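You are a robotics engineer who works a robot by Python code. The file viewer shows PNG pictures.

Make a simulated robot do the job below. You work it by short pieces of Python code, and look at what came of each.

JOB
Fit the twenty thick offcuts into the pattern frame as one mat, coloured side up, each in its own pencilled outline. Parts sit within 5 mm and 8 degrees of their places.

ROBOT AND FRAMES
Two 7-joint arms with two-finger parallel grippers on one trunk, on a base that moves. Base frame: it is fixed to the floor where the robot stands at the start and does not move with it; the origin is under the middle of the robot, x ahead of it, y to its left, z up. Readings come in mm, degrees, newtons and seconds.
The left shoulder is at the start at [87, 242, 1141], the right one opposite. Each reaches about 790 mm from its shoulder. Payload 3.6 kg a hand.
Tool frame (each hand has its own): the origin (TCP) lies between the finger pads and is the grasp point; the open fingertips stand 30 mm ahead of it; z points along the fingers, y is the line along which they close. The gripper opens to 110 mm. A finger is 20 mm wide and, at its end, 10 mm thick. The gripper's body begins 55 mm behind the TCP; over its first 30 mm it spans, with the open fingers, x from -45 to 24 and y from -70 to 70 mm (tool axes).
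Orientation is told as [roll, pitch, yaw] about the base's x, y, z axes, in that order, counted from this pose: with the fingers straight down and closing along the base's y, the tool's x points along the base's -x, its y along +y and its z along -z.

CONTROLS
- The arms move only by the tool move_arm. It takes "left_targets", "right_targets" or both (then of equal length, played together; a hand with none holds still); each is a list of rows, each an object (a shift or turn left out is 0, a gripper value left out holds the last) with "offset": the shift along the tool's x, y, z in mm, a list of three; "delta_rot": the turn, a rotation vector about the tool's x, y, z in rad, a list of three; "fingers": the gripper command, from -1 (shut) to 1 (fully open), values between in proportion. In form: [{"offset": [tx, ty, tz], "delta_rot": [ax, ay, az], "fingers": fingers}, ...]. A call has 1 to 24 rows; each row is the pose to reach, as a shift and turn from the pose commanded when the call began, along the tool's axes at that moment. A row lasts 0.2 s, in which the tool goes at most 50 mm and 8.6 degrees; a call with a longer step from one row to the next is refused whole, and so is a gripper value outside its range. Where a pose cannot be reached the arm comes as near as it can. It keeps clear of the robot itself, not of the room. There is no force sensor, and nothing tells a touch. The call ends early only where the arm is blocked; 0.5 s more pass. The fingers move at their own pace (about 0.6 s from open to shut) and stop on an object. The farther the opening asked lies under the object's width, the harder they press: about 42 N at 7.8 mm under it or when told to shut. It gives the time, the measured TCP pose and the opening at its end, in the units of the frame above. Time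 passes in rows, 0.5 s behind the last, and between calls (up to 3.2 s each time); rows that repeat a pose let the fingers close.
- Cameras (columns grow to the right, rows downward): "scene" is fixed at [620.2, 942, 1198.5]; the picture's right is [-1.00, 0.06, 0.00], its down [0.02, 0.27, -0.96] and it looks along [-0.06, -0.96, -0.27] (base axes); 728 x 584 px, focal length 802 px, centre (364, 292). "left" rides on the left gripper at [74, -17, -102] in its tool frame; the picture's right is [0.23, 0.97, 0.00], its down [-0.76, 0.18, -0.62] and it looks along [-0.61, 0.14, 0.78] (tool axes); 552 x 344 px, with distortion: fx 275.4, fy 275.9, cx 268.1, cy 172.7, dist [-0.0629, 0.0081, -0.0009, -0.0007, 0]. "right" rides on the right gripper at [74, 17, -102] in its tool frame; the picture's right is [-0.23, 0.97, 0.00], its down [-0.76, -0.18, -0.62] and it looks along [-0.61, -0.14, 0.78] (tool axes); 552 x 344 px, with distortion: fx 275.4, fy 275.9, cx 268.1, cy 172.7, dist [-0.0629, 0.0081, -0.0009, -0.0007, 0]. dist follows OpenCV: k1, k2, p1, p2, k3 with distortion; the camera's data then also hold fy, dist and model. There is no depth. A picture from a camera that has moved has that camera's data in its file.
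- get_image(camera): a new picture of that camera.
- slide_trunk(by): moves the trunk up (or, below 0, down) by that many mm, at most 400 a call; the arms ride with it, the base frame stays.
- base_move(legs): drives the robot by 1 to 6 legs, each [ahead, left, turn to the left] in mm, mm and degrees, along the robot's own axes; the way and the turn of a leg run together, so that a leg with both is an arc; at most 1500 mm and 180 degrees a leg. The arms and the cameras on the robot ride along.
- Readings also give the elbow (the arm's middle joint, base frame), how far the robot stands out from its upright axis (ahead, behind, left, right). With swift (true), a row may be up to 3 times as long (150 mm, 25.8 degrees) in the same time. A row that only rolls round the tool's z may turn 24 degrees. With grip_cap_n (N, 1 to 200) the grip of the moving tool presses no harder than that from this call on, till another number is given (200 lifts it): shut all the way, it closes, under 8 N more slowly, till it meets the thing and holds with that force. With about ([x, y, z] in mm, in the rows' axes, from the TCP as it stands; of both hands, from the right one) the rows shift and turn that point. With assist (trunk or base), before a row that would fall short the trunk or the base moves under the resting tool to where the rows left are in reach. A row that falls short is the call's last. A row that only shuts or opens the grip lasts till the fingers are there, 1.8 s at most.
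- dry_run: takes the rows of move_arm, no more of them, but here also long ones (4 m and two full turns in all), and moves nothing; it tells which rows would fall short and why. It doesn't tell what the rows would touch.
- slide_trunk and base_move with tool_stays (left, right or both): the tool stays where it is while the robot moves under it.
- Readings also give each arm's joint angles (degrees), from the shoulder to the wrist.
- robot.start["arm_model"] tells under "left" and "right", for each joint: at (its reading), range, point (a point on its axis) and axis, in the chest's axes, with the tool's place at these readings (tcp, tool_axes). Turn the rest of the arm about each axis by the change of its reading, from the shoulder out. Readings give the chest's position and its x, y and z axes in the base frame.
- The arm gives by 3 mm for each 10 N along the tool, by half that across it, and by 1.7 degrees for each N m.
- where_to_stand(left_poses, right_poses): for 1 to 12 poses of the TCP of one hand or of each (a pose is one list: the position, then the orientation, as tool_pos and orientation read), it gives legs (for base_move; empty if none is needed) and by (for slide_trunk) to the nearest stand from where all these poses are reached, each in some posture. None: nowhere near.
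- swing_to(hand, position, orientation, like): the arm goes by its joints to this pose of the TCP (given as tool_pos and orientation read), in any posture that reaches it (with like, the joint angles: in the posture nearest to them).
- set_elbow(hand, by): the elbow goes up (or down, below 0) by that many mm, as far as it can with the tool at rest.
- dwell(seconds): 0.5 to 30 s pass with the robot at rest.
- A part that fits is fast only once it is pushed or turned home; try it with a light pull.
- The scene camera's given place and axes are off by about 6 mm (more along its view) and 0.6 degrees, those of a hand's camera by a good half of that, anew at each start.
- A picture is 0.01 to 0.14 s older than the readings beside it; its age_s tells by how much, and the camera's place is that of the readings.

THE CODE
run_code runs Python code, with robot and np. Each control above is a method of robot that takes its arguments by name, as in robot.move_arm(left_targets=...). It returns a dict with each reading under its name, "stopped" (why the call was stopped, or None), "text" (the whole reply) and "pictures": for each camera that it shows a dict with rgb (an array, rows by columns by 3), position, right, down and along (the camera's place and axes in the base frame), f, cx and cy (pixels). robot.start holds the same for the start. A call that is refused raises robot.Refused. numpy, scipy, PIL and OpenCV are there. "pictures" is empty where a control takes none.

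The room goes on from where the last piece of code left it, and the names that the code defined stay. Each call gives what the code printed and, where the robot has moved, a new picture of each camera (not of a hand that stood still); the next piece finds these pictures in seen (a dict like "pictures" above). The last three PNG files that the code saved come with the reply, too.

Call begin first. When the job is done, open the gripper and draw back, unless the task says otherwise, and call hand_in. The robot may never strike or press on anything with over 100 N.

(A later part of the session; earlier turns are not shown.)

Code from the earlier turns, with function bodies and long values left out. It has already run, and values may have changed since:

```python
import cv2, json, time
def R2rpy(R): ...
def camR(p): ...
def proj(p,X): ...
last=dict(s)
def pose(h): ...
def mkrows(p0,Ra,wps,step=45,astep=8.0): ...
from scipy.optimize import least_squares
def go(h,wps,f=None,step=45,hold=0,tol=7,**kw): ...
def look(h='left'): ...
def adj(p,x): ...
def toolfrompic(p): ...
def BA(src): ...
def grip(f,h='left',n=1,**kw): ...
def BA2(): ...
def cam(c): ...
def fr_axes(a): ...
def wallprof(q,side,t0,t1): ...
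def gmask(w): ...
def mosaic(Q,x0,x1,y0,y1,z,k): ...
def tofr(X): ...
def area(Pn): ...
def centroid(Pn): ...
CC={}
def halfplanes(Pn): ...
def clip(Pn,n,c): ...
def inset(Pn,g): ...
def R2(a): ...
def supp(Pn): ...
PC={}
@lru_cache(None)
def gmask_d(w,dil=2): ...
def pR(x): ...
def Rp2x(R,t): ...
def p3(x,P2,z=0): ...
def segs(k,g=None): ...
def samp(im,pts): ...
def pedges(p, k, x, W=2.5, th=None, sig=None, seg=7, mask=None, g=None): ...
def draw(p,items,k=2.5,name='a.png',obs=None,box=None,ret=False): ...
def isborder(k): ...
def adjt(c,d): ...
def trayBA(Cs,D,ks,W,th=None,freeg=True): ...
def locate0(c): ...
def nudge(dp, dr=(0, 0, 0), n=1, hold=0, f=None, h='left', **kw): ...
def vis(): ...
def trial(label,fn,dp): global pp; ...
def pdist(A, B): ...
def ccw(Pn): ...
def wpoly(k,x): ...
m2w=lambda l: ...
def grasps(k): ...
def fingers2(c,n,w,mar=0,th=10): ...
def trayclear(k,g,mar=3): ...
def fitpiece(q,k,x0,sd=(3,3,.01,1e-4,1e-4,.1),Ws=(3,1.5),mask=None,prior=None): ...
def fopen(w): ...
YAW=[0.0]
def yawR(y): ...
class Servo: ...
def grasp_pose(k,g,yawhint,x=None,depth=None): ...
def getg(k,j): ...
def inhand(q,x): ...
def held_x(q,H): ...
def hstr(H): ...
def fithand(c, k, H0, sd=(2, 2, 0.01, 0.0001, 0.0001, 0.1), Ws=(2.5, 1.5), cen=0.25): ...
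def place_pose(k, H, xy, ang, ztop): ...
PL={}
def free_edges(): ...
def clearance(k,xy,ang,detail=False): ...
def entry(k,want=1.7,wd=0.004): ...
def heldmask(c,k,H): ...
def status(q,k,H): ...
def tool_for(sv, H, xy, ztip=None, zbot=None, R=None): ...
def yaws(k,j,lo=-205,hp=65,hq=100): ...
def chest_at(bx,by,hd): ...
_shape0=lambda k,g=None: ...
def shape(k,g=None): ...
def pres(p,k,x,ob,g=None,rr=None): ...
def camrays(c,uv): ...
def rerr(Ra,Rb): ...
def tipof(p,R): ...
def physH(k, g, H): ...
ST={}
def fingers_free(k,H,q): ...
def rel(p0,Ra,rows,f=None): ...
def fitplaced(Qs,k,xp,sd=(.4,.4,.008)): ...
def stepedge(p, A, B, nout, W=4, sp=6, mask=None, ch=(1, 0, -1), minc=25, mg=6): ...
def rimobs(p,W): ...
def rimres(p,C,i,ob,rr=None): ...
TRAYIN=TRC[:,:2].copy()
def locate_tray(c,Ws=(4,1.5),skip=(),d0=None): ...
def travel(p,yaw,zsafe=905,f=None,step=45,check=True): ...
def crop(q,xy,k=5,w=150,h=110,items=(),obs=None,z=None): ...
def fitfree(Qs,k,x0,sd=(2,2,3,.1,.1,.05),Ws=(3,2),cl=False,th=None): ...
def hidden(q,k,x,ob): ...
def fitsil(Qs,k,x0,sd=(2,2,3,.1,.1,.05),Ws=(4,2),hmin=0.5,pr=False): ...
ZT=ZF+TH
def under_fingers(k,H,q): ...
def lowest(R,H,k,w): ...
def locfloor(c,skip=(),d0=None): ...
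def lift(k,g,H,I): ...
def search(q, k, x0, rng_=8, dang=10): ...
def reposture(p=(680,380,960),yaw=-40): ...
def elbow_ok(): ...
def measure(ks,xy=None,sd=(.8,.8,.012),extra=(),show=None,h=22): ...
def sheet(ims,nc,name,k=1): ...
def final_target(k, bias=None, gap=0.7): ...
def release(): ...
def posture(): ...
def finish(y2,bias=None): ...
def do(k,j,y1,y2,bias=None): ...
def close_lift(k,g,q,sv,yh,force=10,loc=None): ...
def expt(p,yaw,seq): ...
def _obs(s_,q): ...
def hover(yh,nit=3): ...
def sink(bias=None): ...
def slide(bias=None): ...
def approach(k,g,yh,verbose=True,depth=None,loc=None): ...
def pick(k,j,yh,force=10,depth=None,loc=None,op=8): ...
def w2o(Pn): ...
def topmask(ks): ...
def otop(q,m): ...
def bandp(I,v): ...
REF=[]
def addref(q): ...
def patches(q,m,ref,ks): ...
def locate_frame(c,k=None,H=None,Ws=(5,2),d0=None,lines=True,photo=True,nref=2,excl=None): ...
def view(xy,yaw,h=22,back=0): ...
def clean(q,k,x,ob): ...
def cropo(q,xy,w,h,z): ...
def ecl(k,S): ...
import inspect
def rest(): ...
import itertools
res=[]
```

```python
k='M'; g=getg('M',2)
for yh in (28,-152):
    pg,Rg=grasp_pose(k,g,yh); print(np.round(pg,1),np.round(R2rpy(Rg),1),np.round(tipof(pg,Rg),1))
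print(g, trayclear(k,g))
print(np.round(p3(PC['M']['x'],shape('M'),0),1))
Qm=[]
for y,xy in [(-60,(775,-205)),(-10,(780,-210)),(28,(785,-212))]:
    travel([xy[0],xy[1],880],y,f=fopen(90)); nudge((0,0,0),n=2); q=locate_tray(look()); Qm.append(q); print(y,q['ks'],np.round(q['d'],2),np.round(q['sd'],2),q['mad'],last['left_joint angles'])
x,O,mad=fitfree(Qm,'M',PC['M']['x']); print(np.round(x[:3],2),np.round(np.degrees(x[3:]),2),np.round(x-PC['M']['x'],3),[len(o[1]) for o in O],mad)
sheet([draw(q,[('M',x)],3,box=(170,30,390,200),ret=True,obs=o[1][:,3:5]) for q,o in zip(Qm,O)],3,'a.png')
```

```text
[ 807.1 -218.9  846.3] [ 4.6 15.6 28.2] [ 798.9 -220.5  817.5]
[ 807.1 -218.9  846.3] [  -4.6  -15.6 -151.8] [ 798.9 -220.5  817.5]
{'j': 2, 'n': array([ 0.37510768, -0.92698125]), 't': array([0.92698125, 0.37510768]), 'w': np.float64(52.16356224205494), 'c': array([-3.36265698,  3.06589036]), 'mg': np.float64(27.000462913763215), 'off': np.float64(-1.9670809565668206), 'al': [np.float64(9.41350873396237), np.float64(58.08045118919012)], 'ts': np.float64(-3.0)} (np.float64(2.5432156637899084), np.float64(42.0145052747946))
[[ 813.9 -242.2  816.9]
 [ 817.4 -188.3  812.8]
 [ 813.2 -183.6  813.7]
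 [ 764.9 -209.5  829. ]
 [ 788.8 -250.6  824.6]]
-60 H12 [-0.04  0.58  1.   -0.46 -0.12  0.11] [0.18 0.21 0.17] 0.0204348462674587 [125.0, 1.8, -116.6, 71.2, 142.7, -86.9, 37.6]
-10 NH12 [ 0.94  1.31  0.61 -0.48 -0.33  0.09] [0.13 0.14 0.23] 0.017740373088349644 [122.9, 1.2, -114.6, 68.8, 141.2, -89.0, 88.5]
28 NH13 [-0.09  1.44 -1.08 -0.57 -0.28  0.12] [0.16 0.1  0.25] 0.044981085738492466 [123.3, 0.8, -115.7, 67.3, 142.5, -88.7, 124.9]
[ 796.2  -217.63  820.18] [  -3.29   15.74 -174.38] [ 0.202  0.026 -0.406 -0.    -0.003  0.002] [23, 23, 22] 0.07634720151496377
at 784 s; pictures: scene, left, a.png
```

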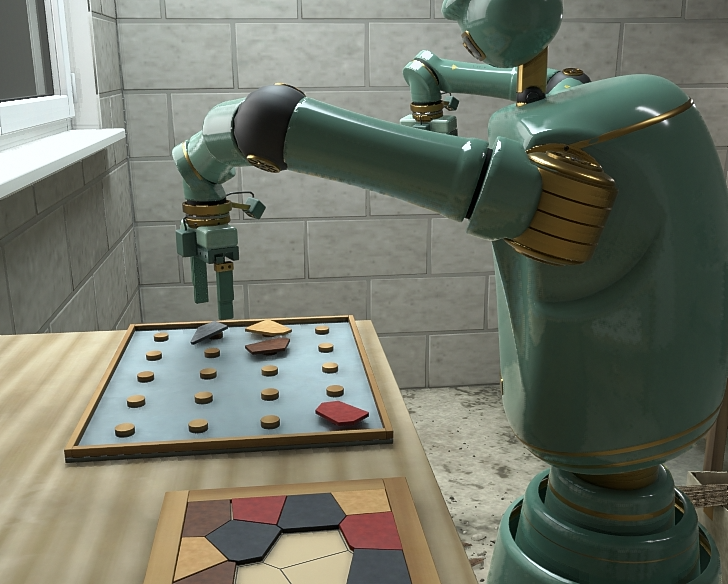

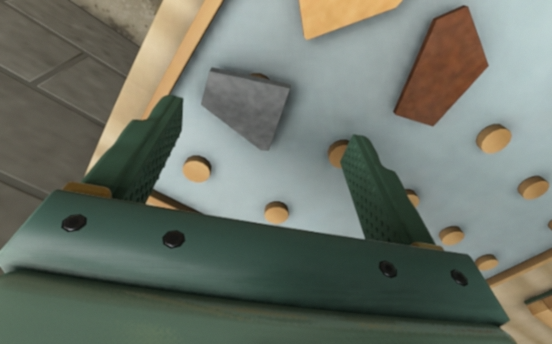

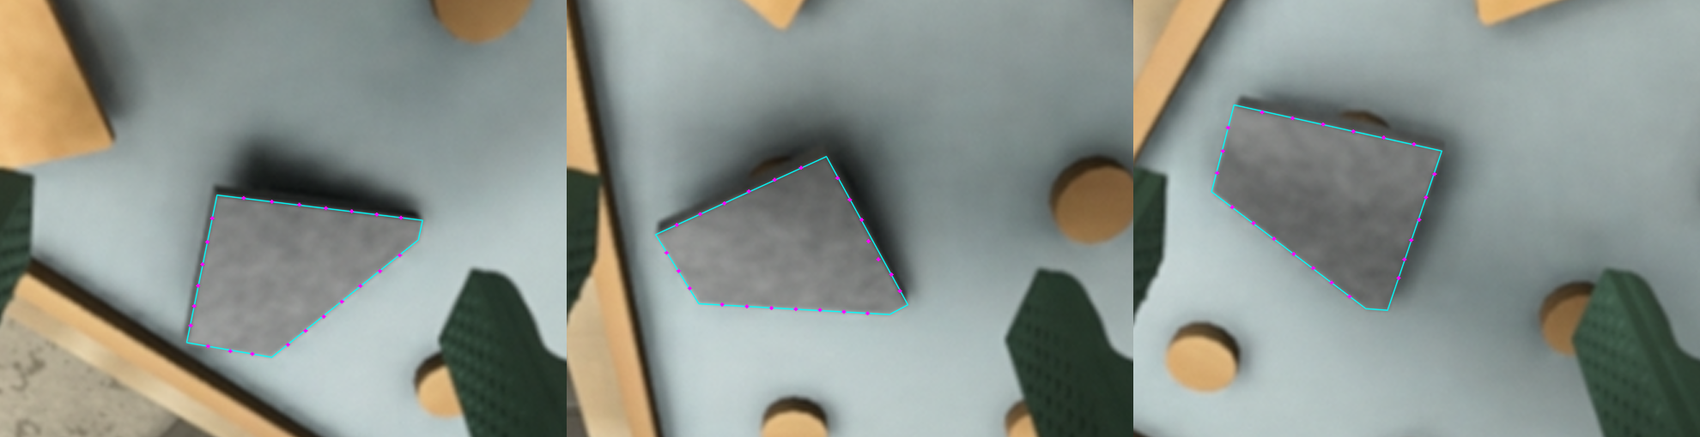

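```python
PC['M']['x']=x; PC['M']['unsure']=False
k='M'; g=getg('M',2); pg,Rg=grasp_pose(k,g,28); up_=-Rg[:,2]
p0,Ra=pose('left'); print(robot.dry_run(left_targets=rel(p0,Ra,mkrows(p0,Ra,[(pg+up_*25,Rg),(pg,Rg)],45)))['text'][:400])
go('left',[(pg+up_*25,Rg)],f=fopen(g['w']+6.5),hold=2)
q=locate_tray(look()); print(q['ks'],np.round(q['d'],2),np.round(q['sd'],2),q['mad'],last['left_joint angles'],last['left_gripper_width'])
print(np.round(Rg.T@(tipof(q['vp'],q['vR'])-tipof(pg,Rg)),2),rerr(Rg,q['vR']))
draw(q,[('M',x)],4,box=(150,20,410,210))
```

```text
every row is in reach
MNH13 [-0.93  1.28  0.03 -0.62 -0.24  0.47] [0.1  0.08 0.19] 0.05385454578042004 [109.4, -8.6, -103.7, 30.3, 155.8, -113.8, 114.7] 59.1
[  0.19   0.43 -23.36] [ 0.50321923  0.07319808 -0.15253134]
at 786 s; pictures: scene, left, a.png
```

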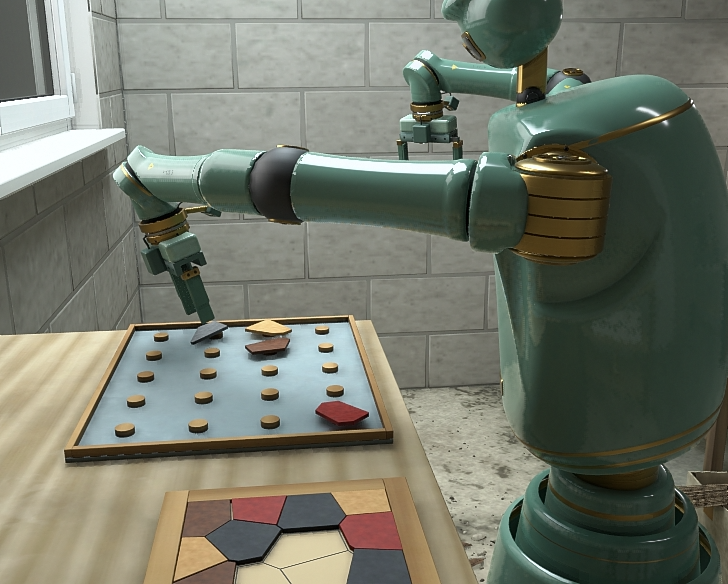

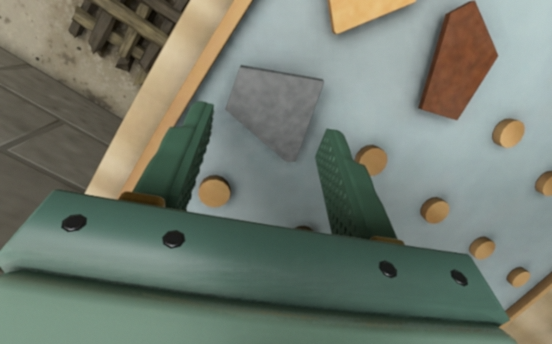

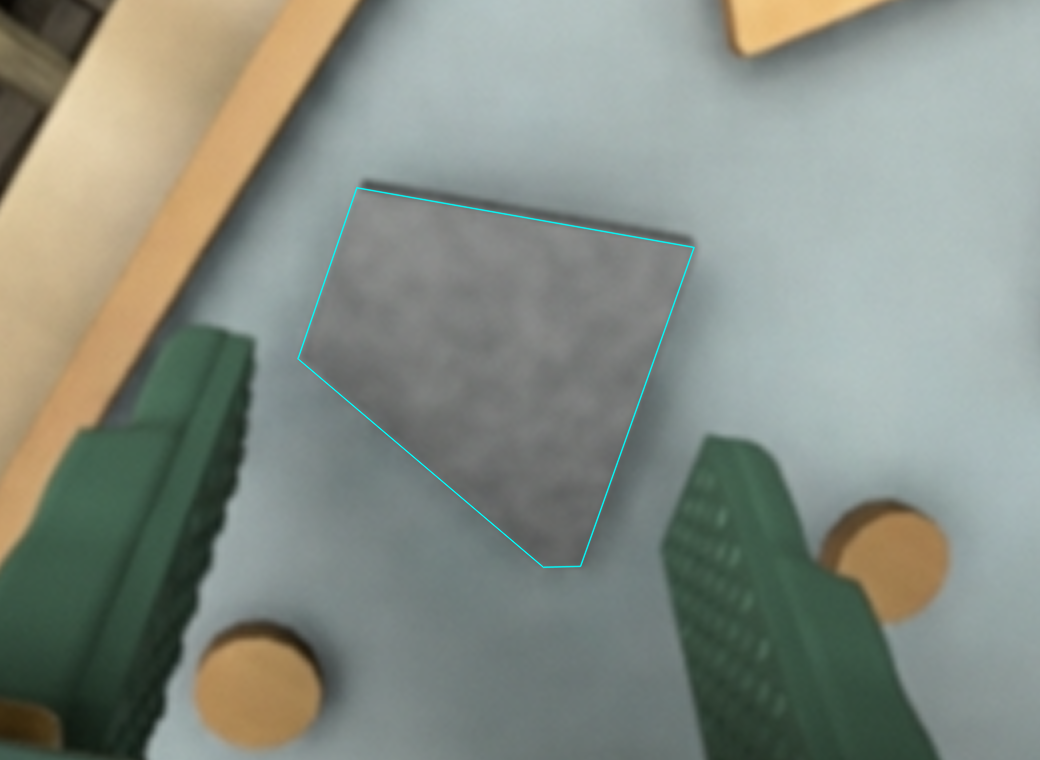

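```python
sv,q=approach(k,g,28); print(last['left_joint angles'])
draw(q,[('M',PC['M']['x'])],4,box=(150,20,410,210))
```

```text
+8 [-0.93 -0.14 -4.5 ] [-0.51  0.63  0.41] [0.2  0.11 0.37] MNH13
 at [-0.61 -0.42 -2.38] [-0.6  0.8  0.5 -0.3 -0.4 -0.2] [0.09 0.09 0.2 ] MNH13 0.07
 at [-0.99  0.37 -1.76] [-1.2  2.5 -1.  -0.4 -0.6 -0.1] [0.09 0.09 0.22] MNH13 0.07
 at [-0.57  0.3  -0.75] [-1.1  1.4 -0.4 -0.4 -0.4 -0.2] [0.08 0.08 0.19] MNH13 0.07
 at [-0.64  0.37 -0.81] [-1.1  1.4 -0.2 -0.4 -0.4 -0.2] [0.08 0.08 0.19] MNH13 0.08
 at [-0.14  0.27  0.03] [-1.   1.4  0.4 -0.4 -0.3  0. ] [0.08 0.08 0.19] MNH13 0.06
[104.7, -7.2, -94.1, 33.2, 145.3, -114.6, 117.8]
at 791 s; pictures: scene, left, a.png
```

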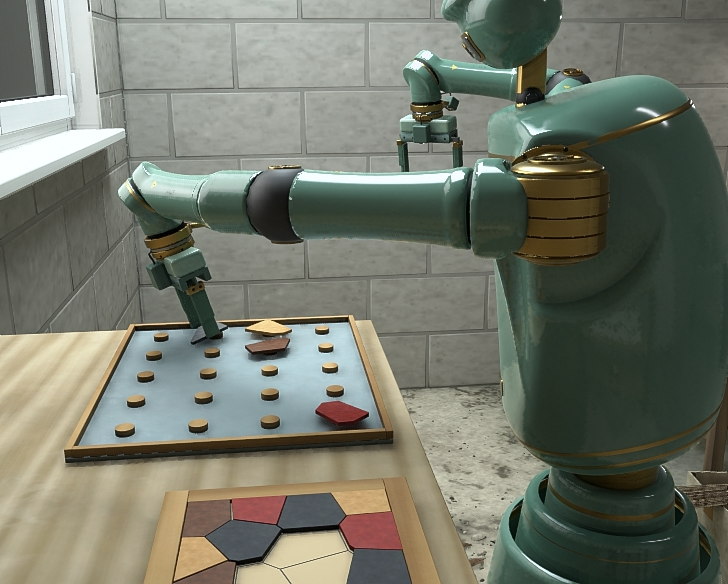

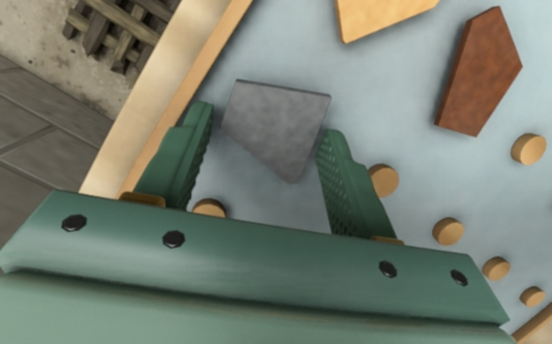

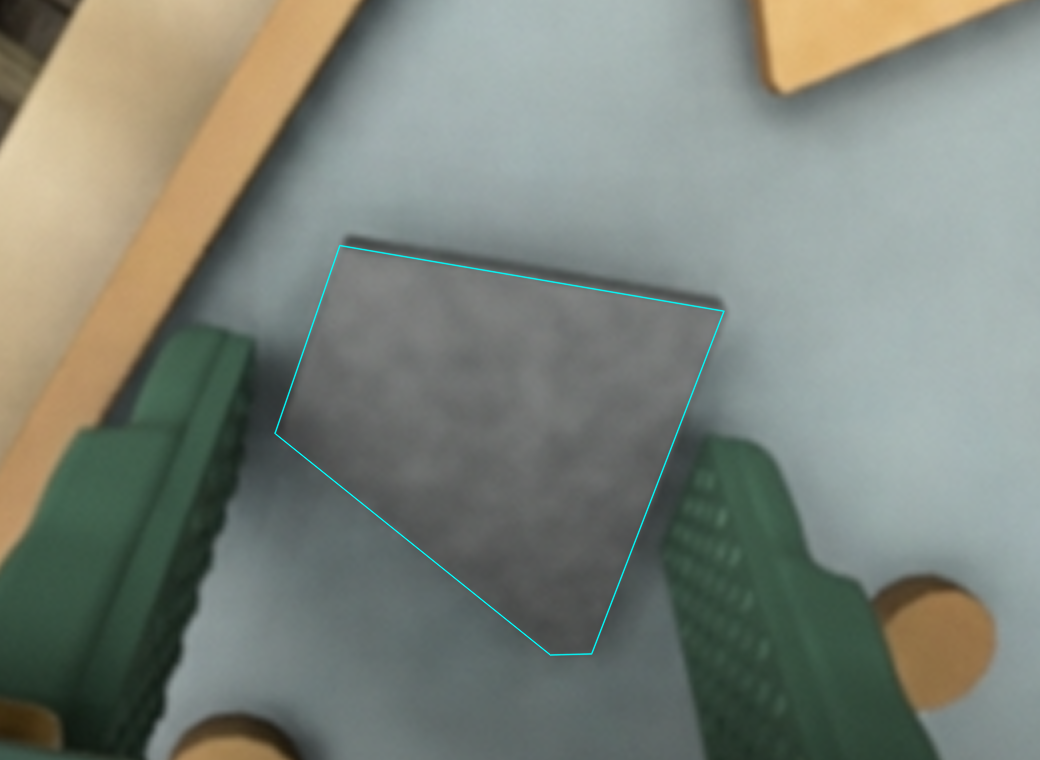

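```python
close_lift(k,g,q,sv,28); print(last['left_joint angles'])
```

```text
closed w 52.1 (model 52.2) xy [2.41 4.  ] depth 2.07 tilt [ 0.17 -0.52] yaw 157.97 [0.17 0.1  0.28] NH13
 fit xy [2.26 3.53] depth 2.11 tilt [ 0.17 -0.52] yaw 158.24 20 0.17
 lifted w 52.1 xy [2.36 3.65] depth 2.12 tilt [ 0.17 -0.52] yaw 158.19 21 0.10
[106.4, -6.3, -88.8, 34.9, 145.4, -120.6, 122.9]
at 793 s; pictures: scene, left, a.png
```

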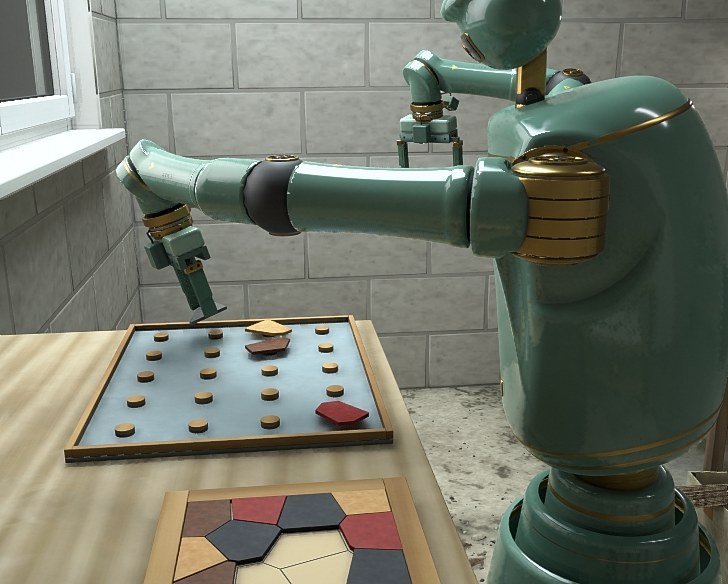

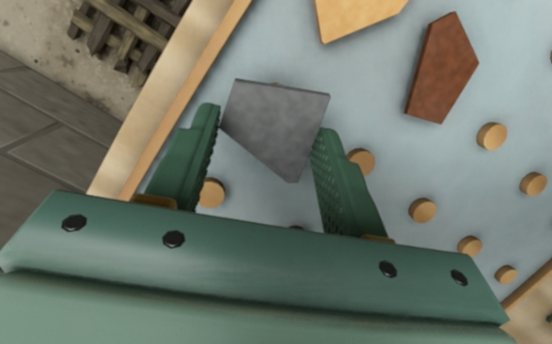

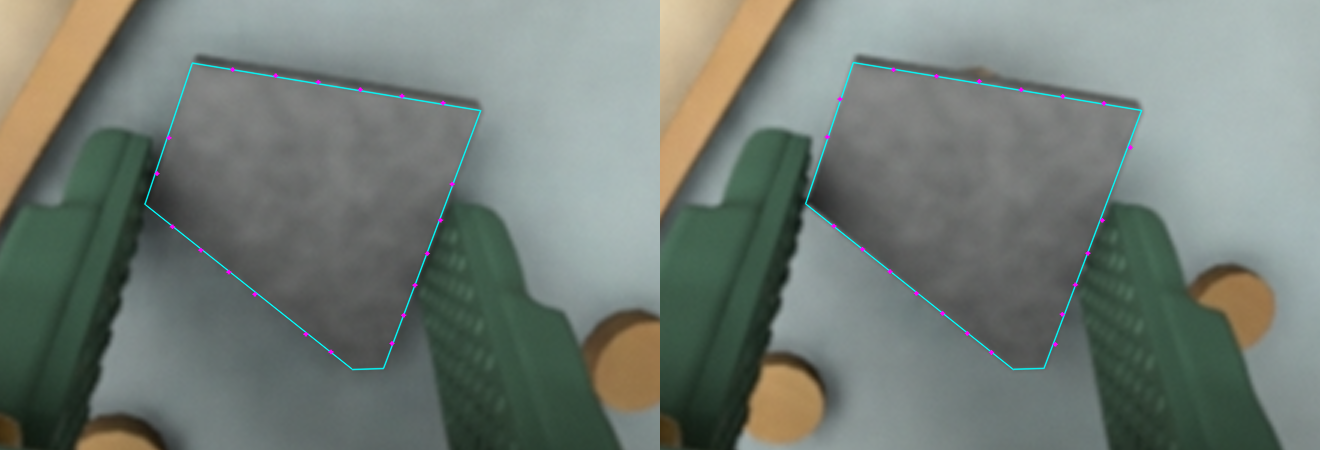

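```python
go('left',[([790,-205,900],yawR(28))],step=15,hold=1); YAW[0]=28
hover(-158); print(last['left_joint angles'])
```

```text
entry [ 0.56 -0.1 ] 0.02 {'S': 2.48, 'R': 1.67, 'G': 3.31}
 hand xy [2.13 3.84] depth 2.11 tilt [ 0.17 -0.53] yaw 158.28 19 0.11 dx -0.18
  dxy [0.4  0.27] ang 0.13 bottom-top 5.97 tip-top 8.25 tilt [-0.2  0.2] clr {'S': 2.59, 'R': 1.4, 'G': 3.36} | n 5100 mad 0.13 sd [0.07 0.07 0.05]
  dxy [ 0.15 -0.02] ang 0.14 bottom-top 5.29 tip-top 7.57 tilt [-0.1  0.2] clr {'S': 2.22, 'R': 1.2, 'G': 3.71} | n 5096 mad 0.14 sd [0.08 0.07 0.05]
  dxy [ 0.43 -0.12] ang 0.13 bottom-top 4.94 tip-top 7.22 tilt [-0.1  0.1] clr {'S': 2.39, 'R': 1.5, 'G': 3.49} | n 5094 mad 0.11 sd [0.07 0.07 0.05]
  dxy [ 0.37 -0.21] ang 0.09 bottom-top 2.69 tip-top 4.98 tilt [-0.1  0.2] clr {'S': 2.27, 'R': 1.46, 'G': 3.57} | n 4102 mad 0.13 sd [0.07 0.07 0.05]
[80.5, 116.1, -75.5, 115.4, 123.3, -91.8, -118.9]
at 804 s; pictures: scene, left
```

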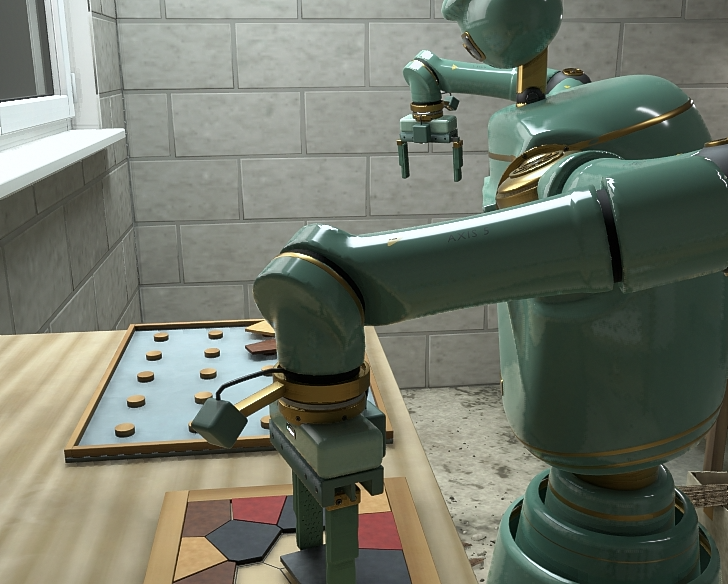

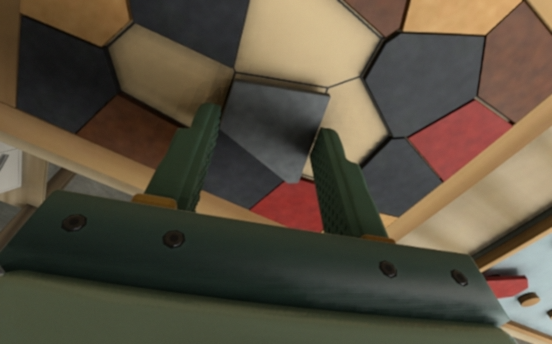

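```python
def outlook(k,xy,order):
    PL[k]=np.r_[xy,ZT,0,0,0]; cl=[]
    for o in order:
        e=entry(o); cl.append(round(float(clearance(o,e[0],e[1]).min()),2)); f,_=final_target(o); PL[o]=np.r_[f,ZT,0,0,0]
    for o in order+k: del PL[o]
    return cl
f,_=final_target('M'); print(f-CC['M'],outlook('M',f,'NHL'))
for b in [(0,0),(-.5,0),(-.5,.3),(-.5,-.5),(0,-.5)]: print(b,clearance('M',CC['M']+b,0,True),outlook('M',CC['M']+b,'NHL'))
rest()
```

```text
[-0.41135678  0.00631475] [1.32, 1.39, 1.12]
(0, 0) {'S': 2.09, 'R': 1.09, 'G': 3.77} [1.24, 1.32, 1.12]
(-0.5, 0) {'S': 1.69, 'R': 0.59} [1.34, 1.39, 1.12]
(-0.5, 0.3) {'S': 1.88, 'R': 0.54} [1.48, 1.39, 1.1]
(-0.5, -0.5) {'S': 1.39, 'R': 0.68} [1.1, 1.39, 1.11]
(0, -0.5) {'S': 1.79, 'R': 1.17, 'G': 3.98} [1.0, 1.38, 1.11]
 under fingers {'R'}
 in dxy [ 0.01 -0.16] ang 0.15 bottom-top -2.10 tip-top 0.19 tilt [-0.1  0.2] clr {'S': 2.03, 'R': 1.08, 'G': 3.9} | n 4090 mad 0.11 sd [0.07 0.06 0.05]
  hand dx -0.12 n 14 mad 0.04 w 52.1
 final [-0.41  0.01]
 sl dxy [0.43 0.79] ang 0.14 bottom-top -1.47 tip-top 0.82 tilt [-0.1  0.2] clr {'S': 2.94, 'R': 1.34, 'G': 3.11} | n 4087 mad 0.12 sd [0.07 0.07 0.05]
 sl dxy [ 0.75 -0.25] ang 0.14 bottom-top -1.85 tip-top 0.43 tilt [-0.1  0.2] clr {'S': 2.56, 'R': 1.83, 'G': 3.27} | n 3086 mad 0.12 sd [0.07 0.07 0.05]
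 sl dxy [-1.21 -0.93] ang 0.12 bottom-top -1.90 tip-top 0.38 tilt [-0.1  0.2] clr {'S': 0.59, 'R': 0.02} | n 4090 mad 0.14 sd [0.07 0.07 0.05]
 sl dxy [-0.89  0.21] ang 0.13 bottom-top -2.15 tip-top 0.14 tilt [-0.1  0.2] clr {'S': 1.54, 'R': 0.14} | n 4088 mad 0.13 sd [0.08 0.07 0.05]
 op dxy [-1.57  0.15] ang 0.14 bottom-top -2.65 tip-top -0.36 tilt [-0.1  0.2] clr {'S': 0.96, 'R': -0.52} | n 4084 mad 0.11 sd [0.07 0.06 0.05]
 meas M [-0.61  0.22] ang 0.11 chg [0.62 0.05] [13, 2, 0] 0.05 {'S': 1.76, 'R': 0.42}
[28.9, 132.1, -55.0, 109.9, 142.3, -56.4, 91.6] 816.6
at 817 s; pictures: scene, left, a.png
```

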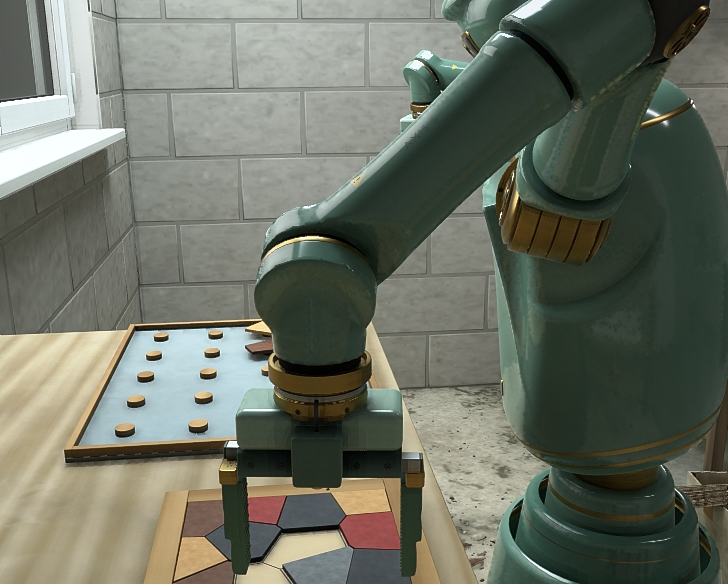

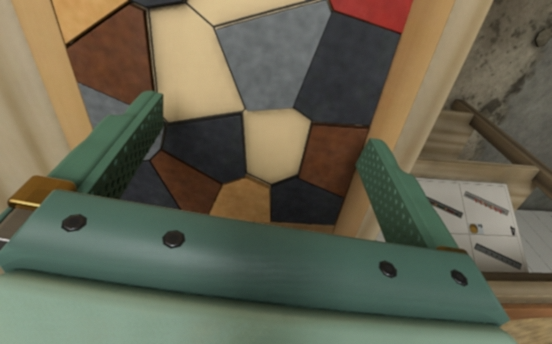

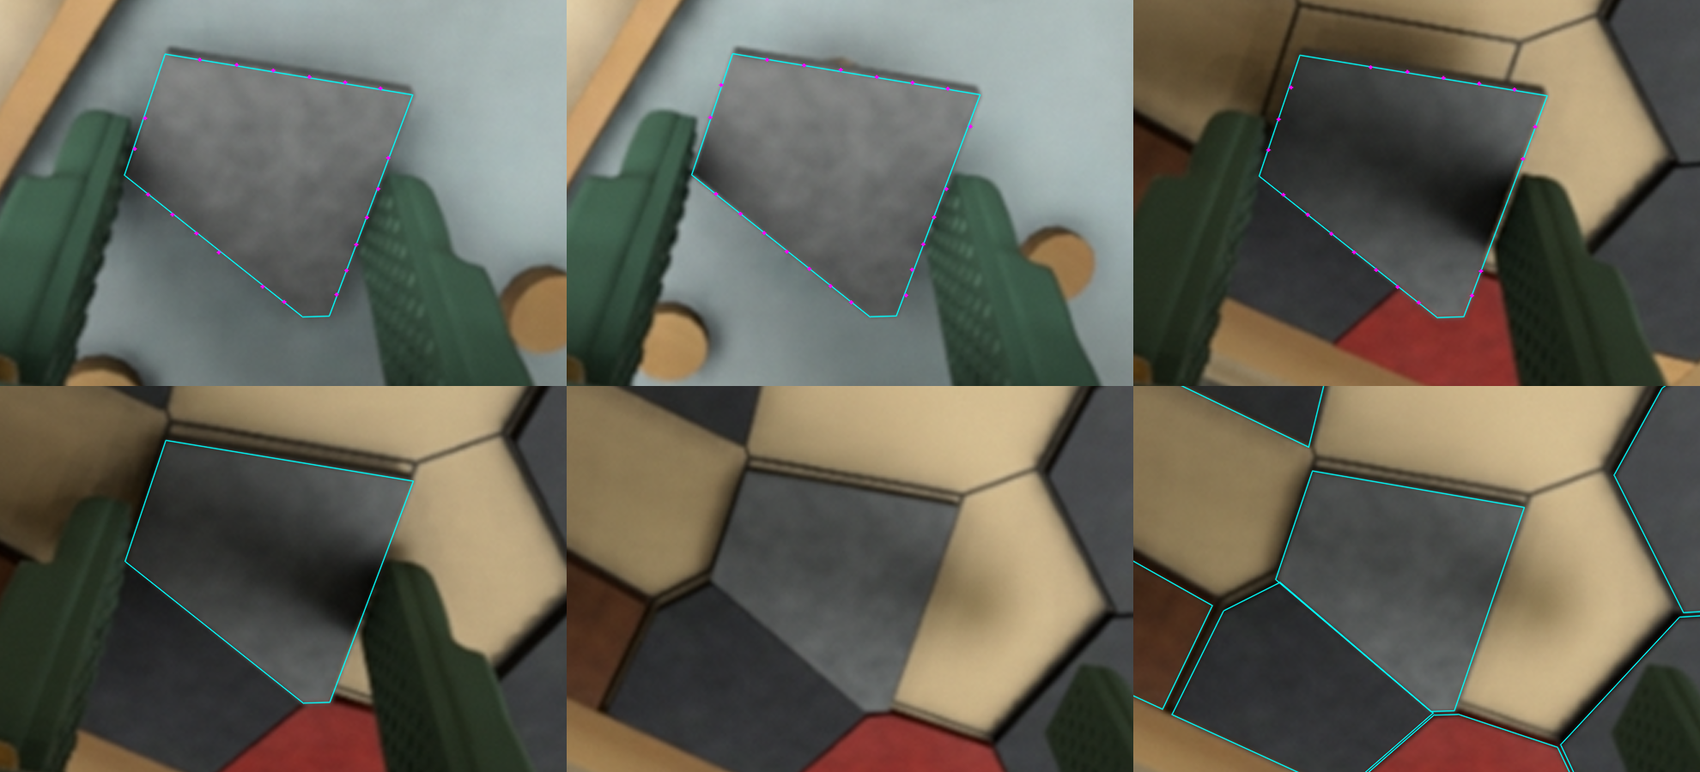

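```python
print(len(REF))
posture()
Qs=measure(['M','I','O','S'],sd=(.5,.5,.008),show='a.png')
for k in 'NHL':
    e=entry(k); print(k,np.round(e[0]-CC[k],2),round(np.degrees(e[1]),2),clearance(k,e[0],e[1],True))
```

```text
24
 posture [84.9, 95.0, -52.5, 109.8, 146.1, -132.1, 36.6]
 meas M [-0.78  0.16] ang 0.34 chg [-0.17 -0.07] [9, 7, 3] 0.15 {'S': 1.61, 'R': 0.17}
 meas I [-0.18 -0.49] ang -0.09 chg [-0.01  0.  ] [0, 0, 7] 0.03 {'E': 0.49, 'J': 1.21, 'O': 1.17, 'D': 0.85, 'C': 2.67}
 meas O [-0.5   0.25] ang -0.02 chg [0. 0.] [0, 0, 0] 0.00 {'right': 0.93, 'T': 0.32, 'J': 0.85, 'S': 1.06, 'I': 1.17}
 meas S [-0.51 -0.46] ang 0.09 chg [0. 0.] [0, 0, 0] 0.00 {'near': 0.07, 'T': 1.01, 'O': 1.06, 'R': 0.63, 'M': 1.61}
N [-0.07  0.46] 0.34 {'O': 1.4, 'S': 1.98, 'I': 1.51, 'M': 1.37}
H [-0.14 -0.41] -0.01 {'B': 1.57, 'C': 1.82, 'G': 1.45, 'I': 1.45, 'M': 1.59}
L [0.02 0.25] 0.14 {'P': 1.28, 'K': 1.62, 'Q': 1.14, 'R': 2.72, 'G': 1.09, 'M': 1.24}
at 834 s; pictures: scene, left, a.png
```

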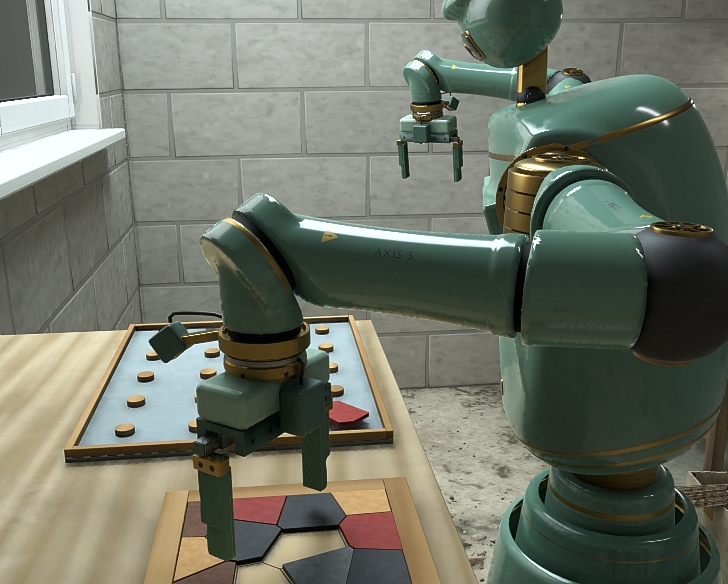

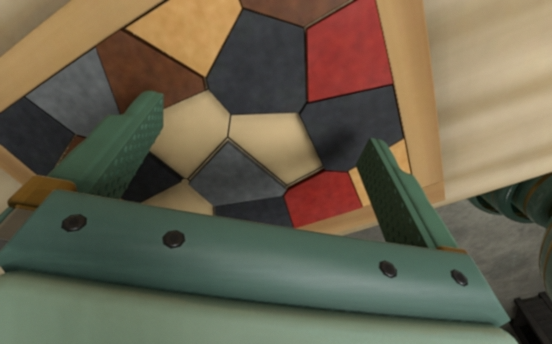

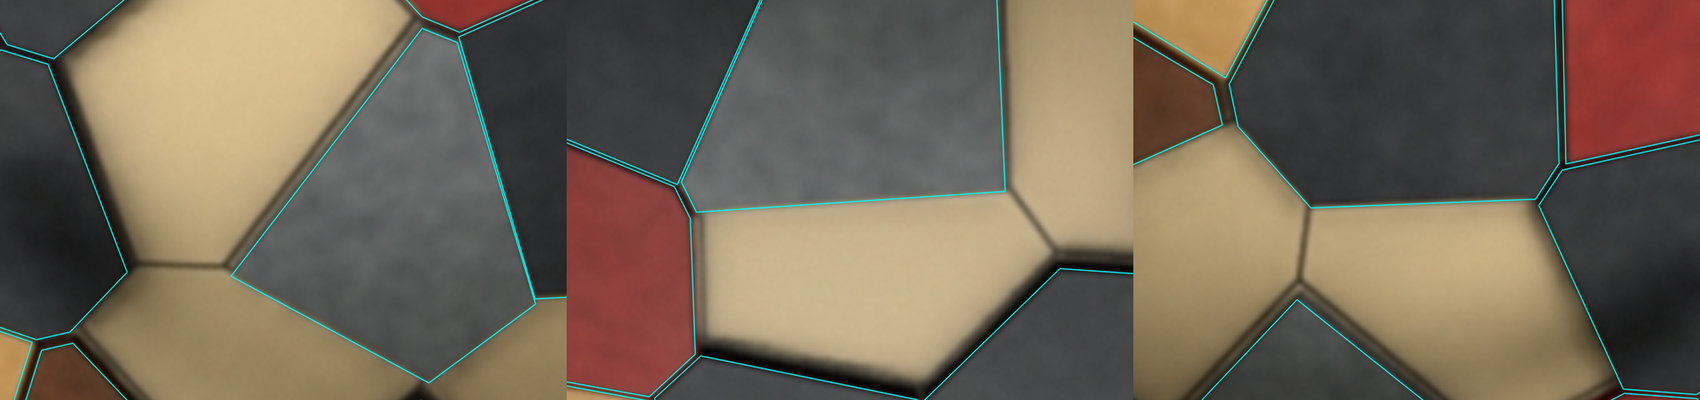

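```python
PL['M'][5]=np.radians(0.2); PL['M'][:2]=CC['M']+[-0.7,0.19]
posture(); pick('N',4,-147); hover(22); print(last['left_joint angles'])
```

```text
+8 [-0.37  0.36 -4.66] [-0.09  0.   -0.29] [0.1  0.1  0.16] NH01
 at [ 0.47 -1.15 -0.4 ] [ 0.3 -0.2  0.9 -0.3 -0.  -0. ] [0.1  0.11 0.16] NH01 0.05
 at [0.14 0.37 0.23] [-0.4 -1.5  0.2 -0.2 -0.  -0. ] [0.1  0.1  0.16] NH01 0.04
 closed w 44.2 (model 43.9) xy [7.63 3.6 ] depth 2.41 tilt [-0.12  0.13] yaw -22.03 [0.2  0.37 0.27] H01
 fit xy [7.72 3.54] depth 2.46 tilt [-0.12  0.13] yaw -21.96 18 0.06
 lifted w 44.2 xy [7.75 3.49] depth 2.46 tilt [-0.12  0.13] yaw -21.96 19 0.05
 entry [-0.08  0.42] 0.20 {'O': 1.43, 'S': 2.0, 'I': 1.53, 'M': 1.41}
 hand xy [7.91 3.41] depth 2.46 tilt [-0.12  0.13] yaw -21.77 20 0.10 dx 0.17
  dxy [-1.46 -0.48] ang 0.31 bottom-top 6.06 tip-top 8.00 tilt [0.2 0. ] clr {'O': 0.59, 'S': 0.42, 'I': 2.51, 'M': 1.67} | n 180 mad 0.07 sd [0.06 0.04 0.05]
  dxy [-0.57  0.19] ang 0.29 bottom-top 5.20 tip-top 7.14 tilt [0.2 0. ] clr {'O': 1.19, 'S': 1.45, 'I': 1.9, 'M': 1.4} | n 180 mad 0.08 sd [0.06 0.04 0.05]
  dxy [-0.58  0.45] ang 0.29 bottom-top 3.33 tip-top 5.27 tilt [ 0.2 -0. ] clr {'O': 1.45, 'S': 1.5, 'I': 1.99, 'M': 1.16} | n 171 mad 0.08 sd [0.06 0.04 0.05]
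  dxy [-0.23  0.31] ang 0.29 bottom-top 1.82 tip-top 3.76 tilt [0.2 0. ] clr {'O': 1.29, 'S': 1.8, 'I': 1.62, 'M': 1.41} | n 171 mad 0.08 sd [0.06 0.04 0.05]
[142.2, 111.1, -118.9, 117.8, 125.7, -126.0, 87.5]
at 853 s; pictures: scene, left, a.png
```

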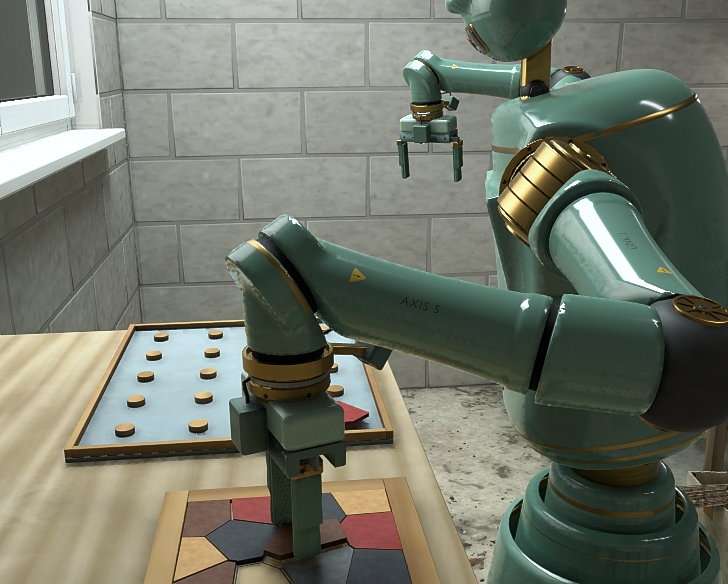

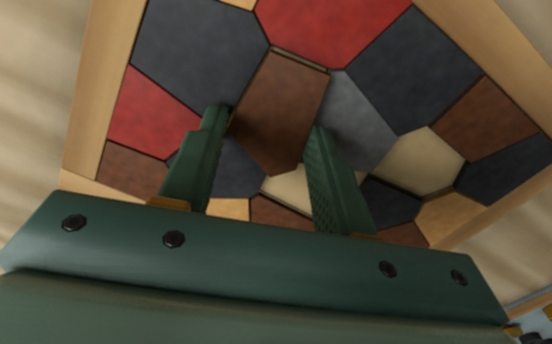

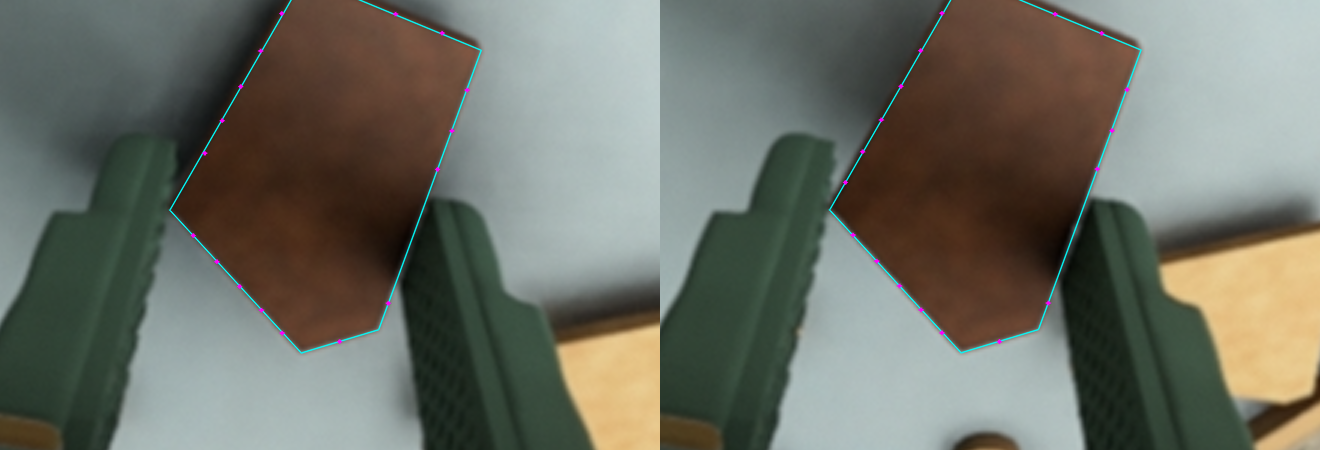

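```python
rest()
```

```text
under fingers {'I', 'M', 'O', 'J'}
 in dxy [0.32 1.04] ang 0.33 bottom-top -1.75 tip-top 0.19 tilt [0.2 0. ] clr {'O': 1.96, 'S': 2.51, 'I': 1.33, 'M': 0.93} | n 170 mad 0.08 sd [0.05 0.04 0.05]
  hand dx 0.05 n 17 mad 0.13 w 44.2
 final [-0.14 -0.22]
 sl dxy [0.28 1.08] ang 0.31 bottom-top -1.58 tip-top 0.37 tilt [ 0.2 -0. ] clr {'O': 2.01, 'S': 2.48, 'I': 1.39, 'M': 0.89} | n 176 mad 0.09 sd [0.06 0.04 0.05]
 sl dxy [-0.32 -0.55] ang 0.28 bottom-top -2.29 tip-top -0.35 tilt [ 0.2 -0. ] clr {'O': 0.44, 'S': 1.51, 'I': 1.42, 'M': 2.18} | n 174 mad 0.08 sd [0.06 0.04 0.05]
 sl dxy [ 1.01 -0.6 ] ang 0.28 bottom-top -1.55 tip-top 0.39 tilt [0.2 0. ] clr {'O': 0.29, 'S': 2.8, 'I': 0.14, 'M': 2.74} | n 170 mad 0.08 sd [0.06 0.04 0.05]
 sl dxy [ 0.05 -0.13] ang 0.28 bottom-top -1.72 tip-top 0.23 tilt [ 0.2 -0. ] clr {'O': 0.83, 'S': 1.98, 'I': 1.2, 'M': 1.93} | n 172 mad 0.08 sd [0.06 0.04 0.05]
 op dxy [-0.4  -0.23] ang 0.26 bottom-top -1.28 tip-top 0.66 tilt [0.2 0. ] clr {'O': 0.78, 'S': 1.52, 'I': 1.6, 'M': 1.86} | n 161 mad 0.09 sd [0.06 0.04 0.05]
 meas N [-0.21 -0.23] ang 0.26 chg [-0.03 -0.05] [1, 1] 0.00 {'O': 0.76, 'S': 1.7, 'I': 1.42, 'M': 1.93}
[139.3, 107.8, -114.1, 110.7, 128.5, -126.2, 105.9] 859.9
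at 860 s; pictures: scene, left, a.png
```

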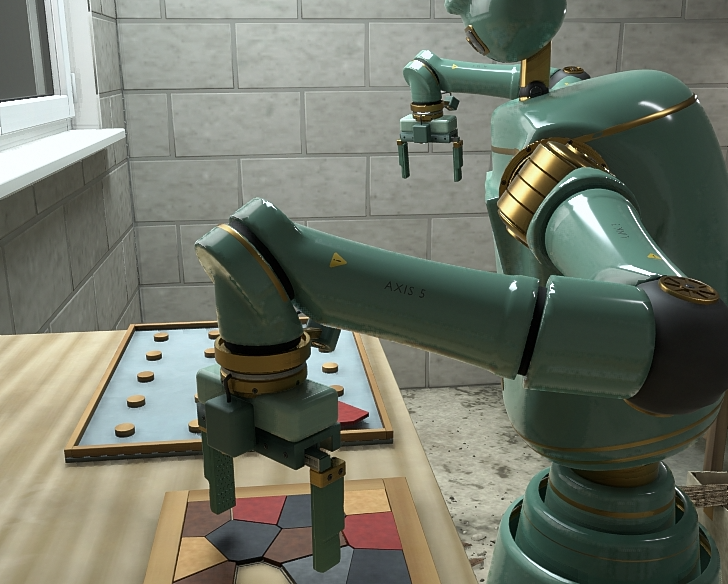

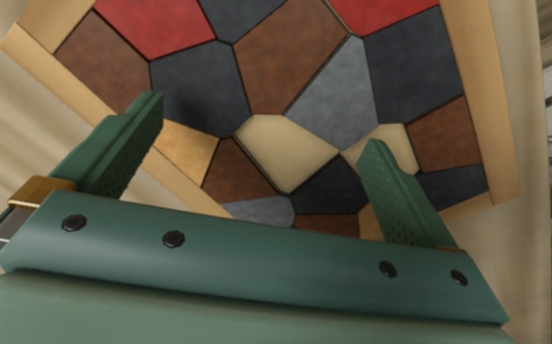

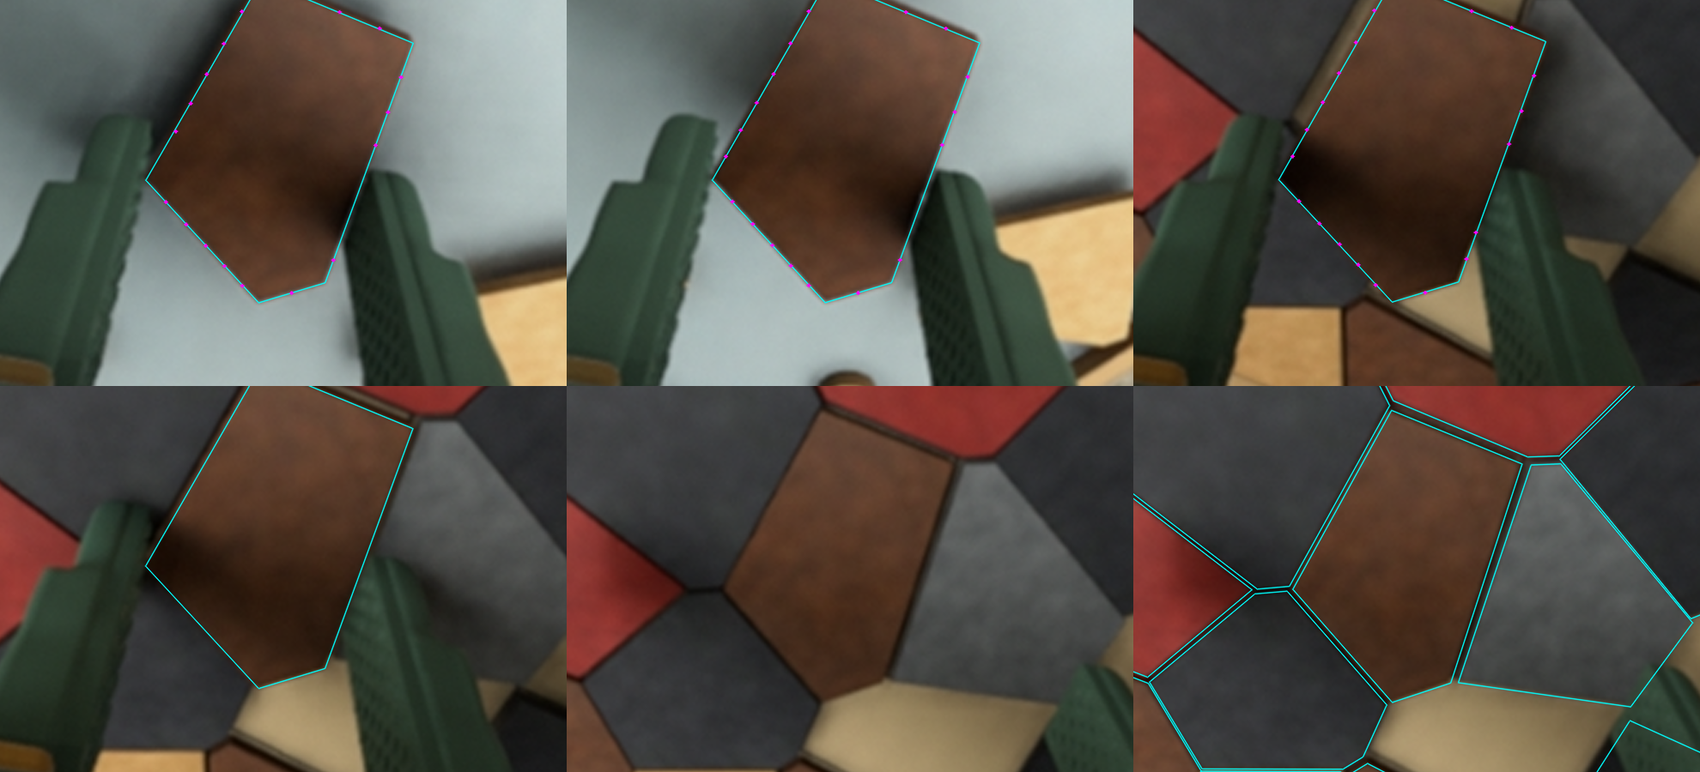

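```python
from scipy.ndimage import map_coordinates
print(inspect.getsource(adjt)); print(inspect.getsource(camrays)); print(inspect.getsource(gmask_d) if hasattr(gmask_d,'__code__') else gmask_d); print(np.round(TRAYIN))
def locrel(c,q,k):
    G0=cv2.GaussianBlur(q['rgb'].astype(np.float32),(0,0),0.9); G1=cv2.GaussianBlur(c['rgb'].astype(np.float32),(0,0),0.9)
    ch=lambda G:np.log(G[...,0]+8)-np.log(G[...,2]+8)      # wood against the blue lining, blind to shadows
    A,B=ch(G0),ch(G1); gr=np.hypot(cv2.Sobel(A,cv2.CV_32F,1,0),cv2.Sobel(A,cv2.CV_32F,0,1))/8
    bad=((gmask(q['w'])>0)|(gmask(c['w'])>0)).astype(np.uint8)
    cv2.fillPoly(bad,[np.round(proj(q,p3(PC[k]['x'],shape(k),0))).astype(np.int32)],1); bad=cv2.dilate(bad,np.ones((17,17),np.uint8)); bad[:5]=bad[-5:]=1; bad[:,:5]=bad[:,-5:]=1
    v,u=np.nonzero((gr>0.04)&(bad==0)); rr=camrays(q,np.c_[u,v].astype(float))@camR(q).T; P=q['position']+rr*((813-q['position'][2])/rr[:,2])[:,None]
    nT,cT=halfplanes(TRAYIN); ok=((cT-P[:,:2]@nT.T).min(1)>-12)&(rr[:,2]<0); P=P[ok]; a=A[v[ok],u[ok]]
    def f(z):
        uv=proj(adjt(c,z[:6]),P); return np.r_[(map_coordinates(B,[uv[:,1],uv[:,0]],order=1,mode='nearest')*(1+z[6])+z[7]-a)/0.03,(z[:6]-q['d'])/np.array([1,1,1,.3,.3,.3])]
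    r=least_squares(f,np.r_[q['d'],0,0],loss='soft_l1',diff_step=None,x_scale=[1,1,1,.3,.3,.3,.05,.05]); o=adjt(c,r.x[:6]); o['d']=r.x[:6]; o['n']=len(P); o['ks']='rel%d'%len(P)
    o['sd']=np.sqrt(np.diag(np.linalg.inv(r.jac.T@r.jac)))[:3]; o['mad']=np.median(np.abs(r.fun[:-6]))*0.03
    return o
o=locrel(ST['c1'],ST['pre'],'N'); print(o['ks'],o['sd'],o['mad'],np.round(o['d'],2),np.round(ST['pre']['d'],2))
print(hstr(inhand(ST['pre'],PC['N']['x'])),'|',hstr(inhand(o,PC['N']['x'])))
```

```text
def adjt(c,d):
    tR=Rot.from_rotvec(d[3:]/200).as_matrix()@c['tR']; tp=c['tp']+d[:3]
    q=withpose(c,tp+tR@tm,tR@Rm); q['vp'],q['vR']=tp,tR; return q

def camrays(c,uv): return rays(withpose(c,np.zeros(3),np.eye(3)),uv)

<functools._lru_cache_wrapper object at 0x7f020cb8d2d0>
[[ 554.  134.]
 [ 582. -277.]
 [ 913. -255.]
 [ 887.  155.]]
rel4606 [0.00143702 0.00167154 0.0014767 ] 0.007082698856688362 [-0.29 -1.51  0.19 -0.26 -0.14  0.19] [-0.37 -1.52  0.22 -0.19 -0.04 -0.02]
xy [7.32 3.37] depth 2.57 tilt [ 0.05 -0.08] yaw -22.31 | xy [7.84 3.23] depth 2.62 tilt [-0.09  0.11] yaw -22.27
at 860 s; pictures: none, as the robot has not moved
```

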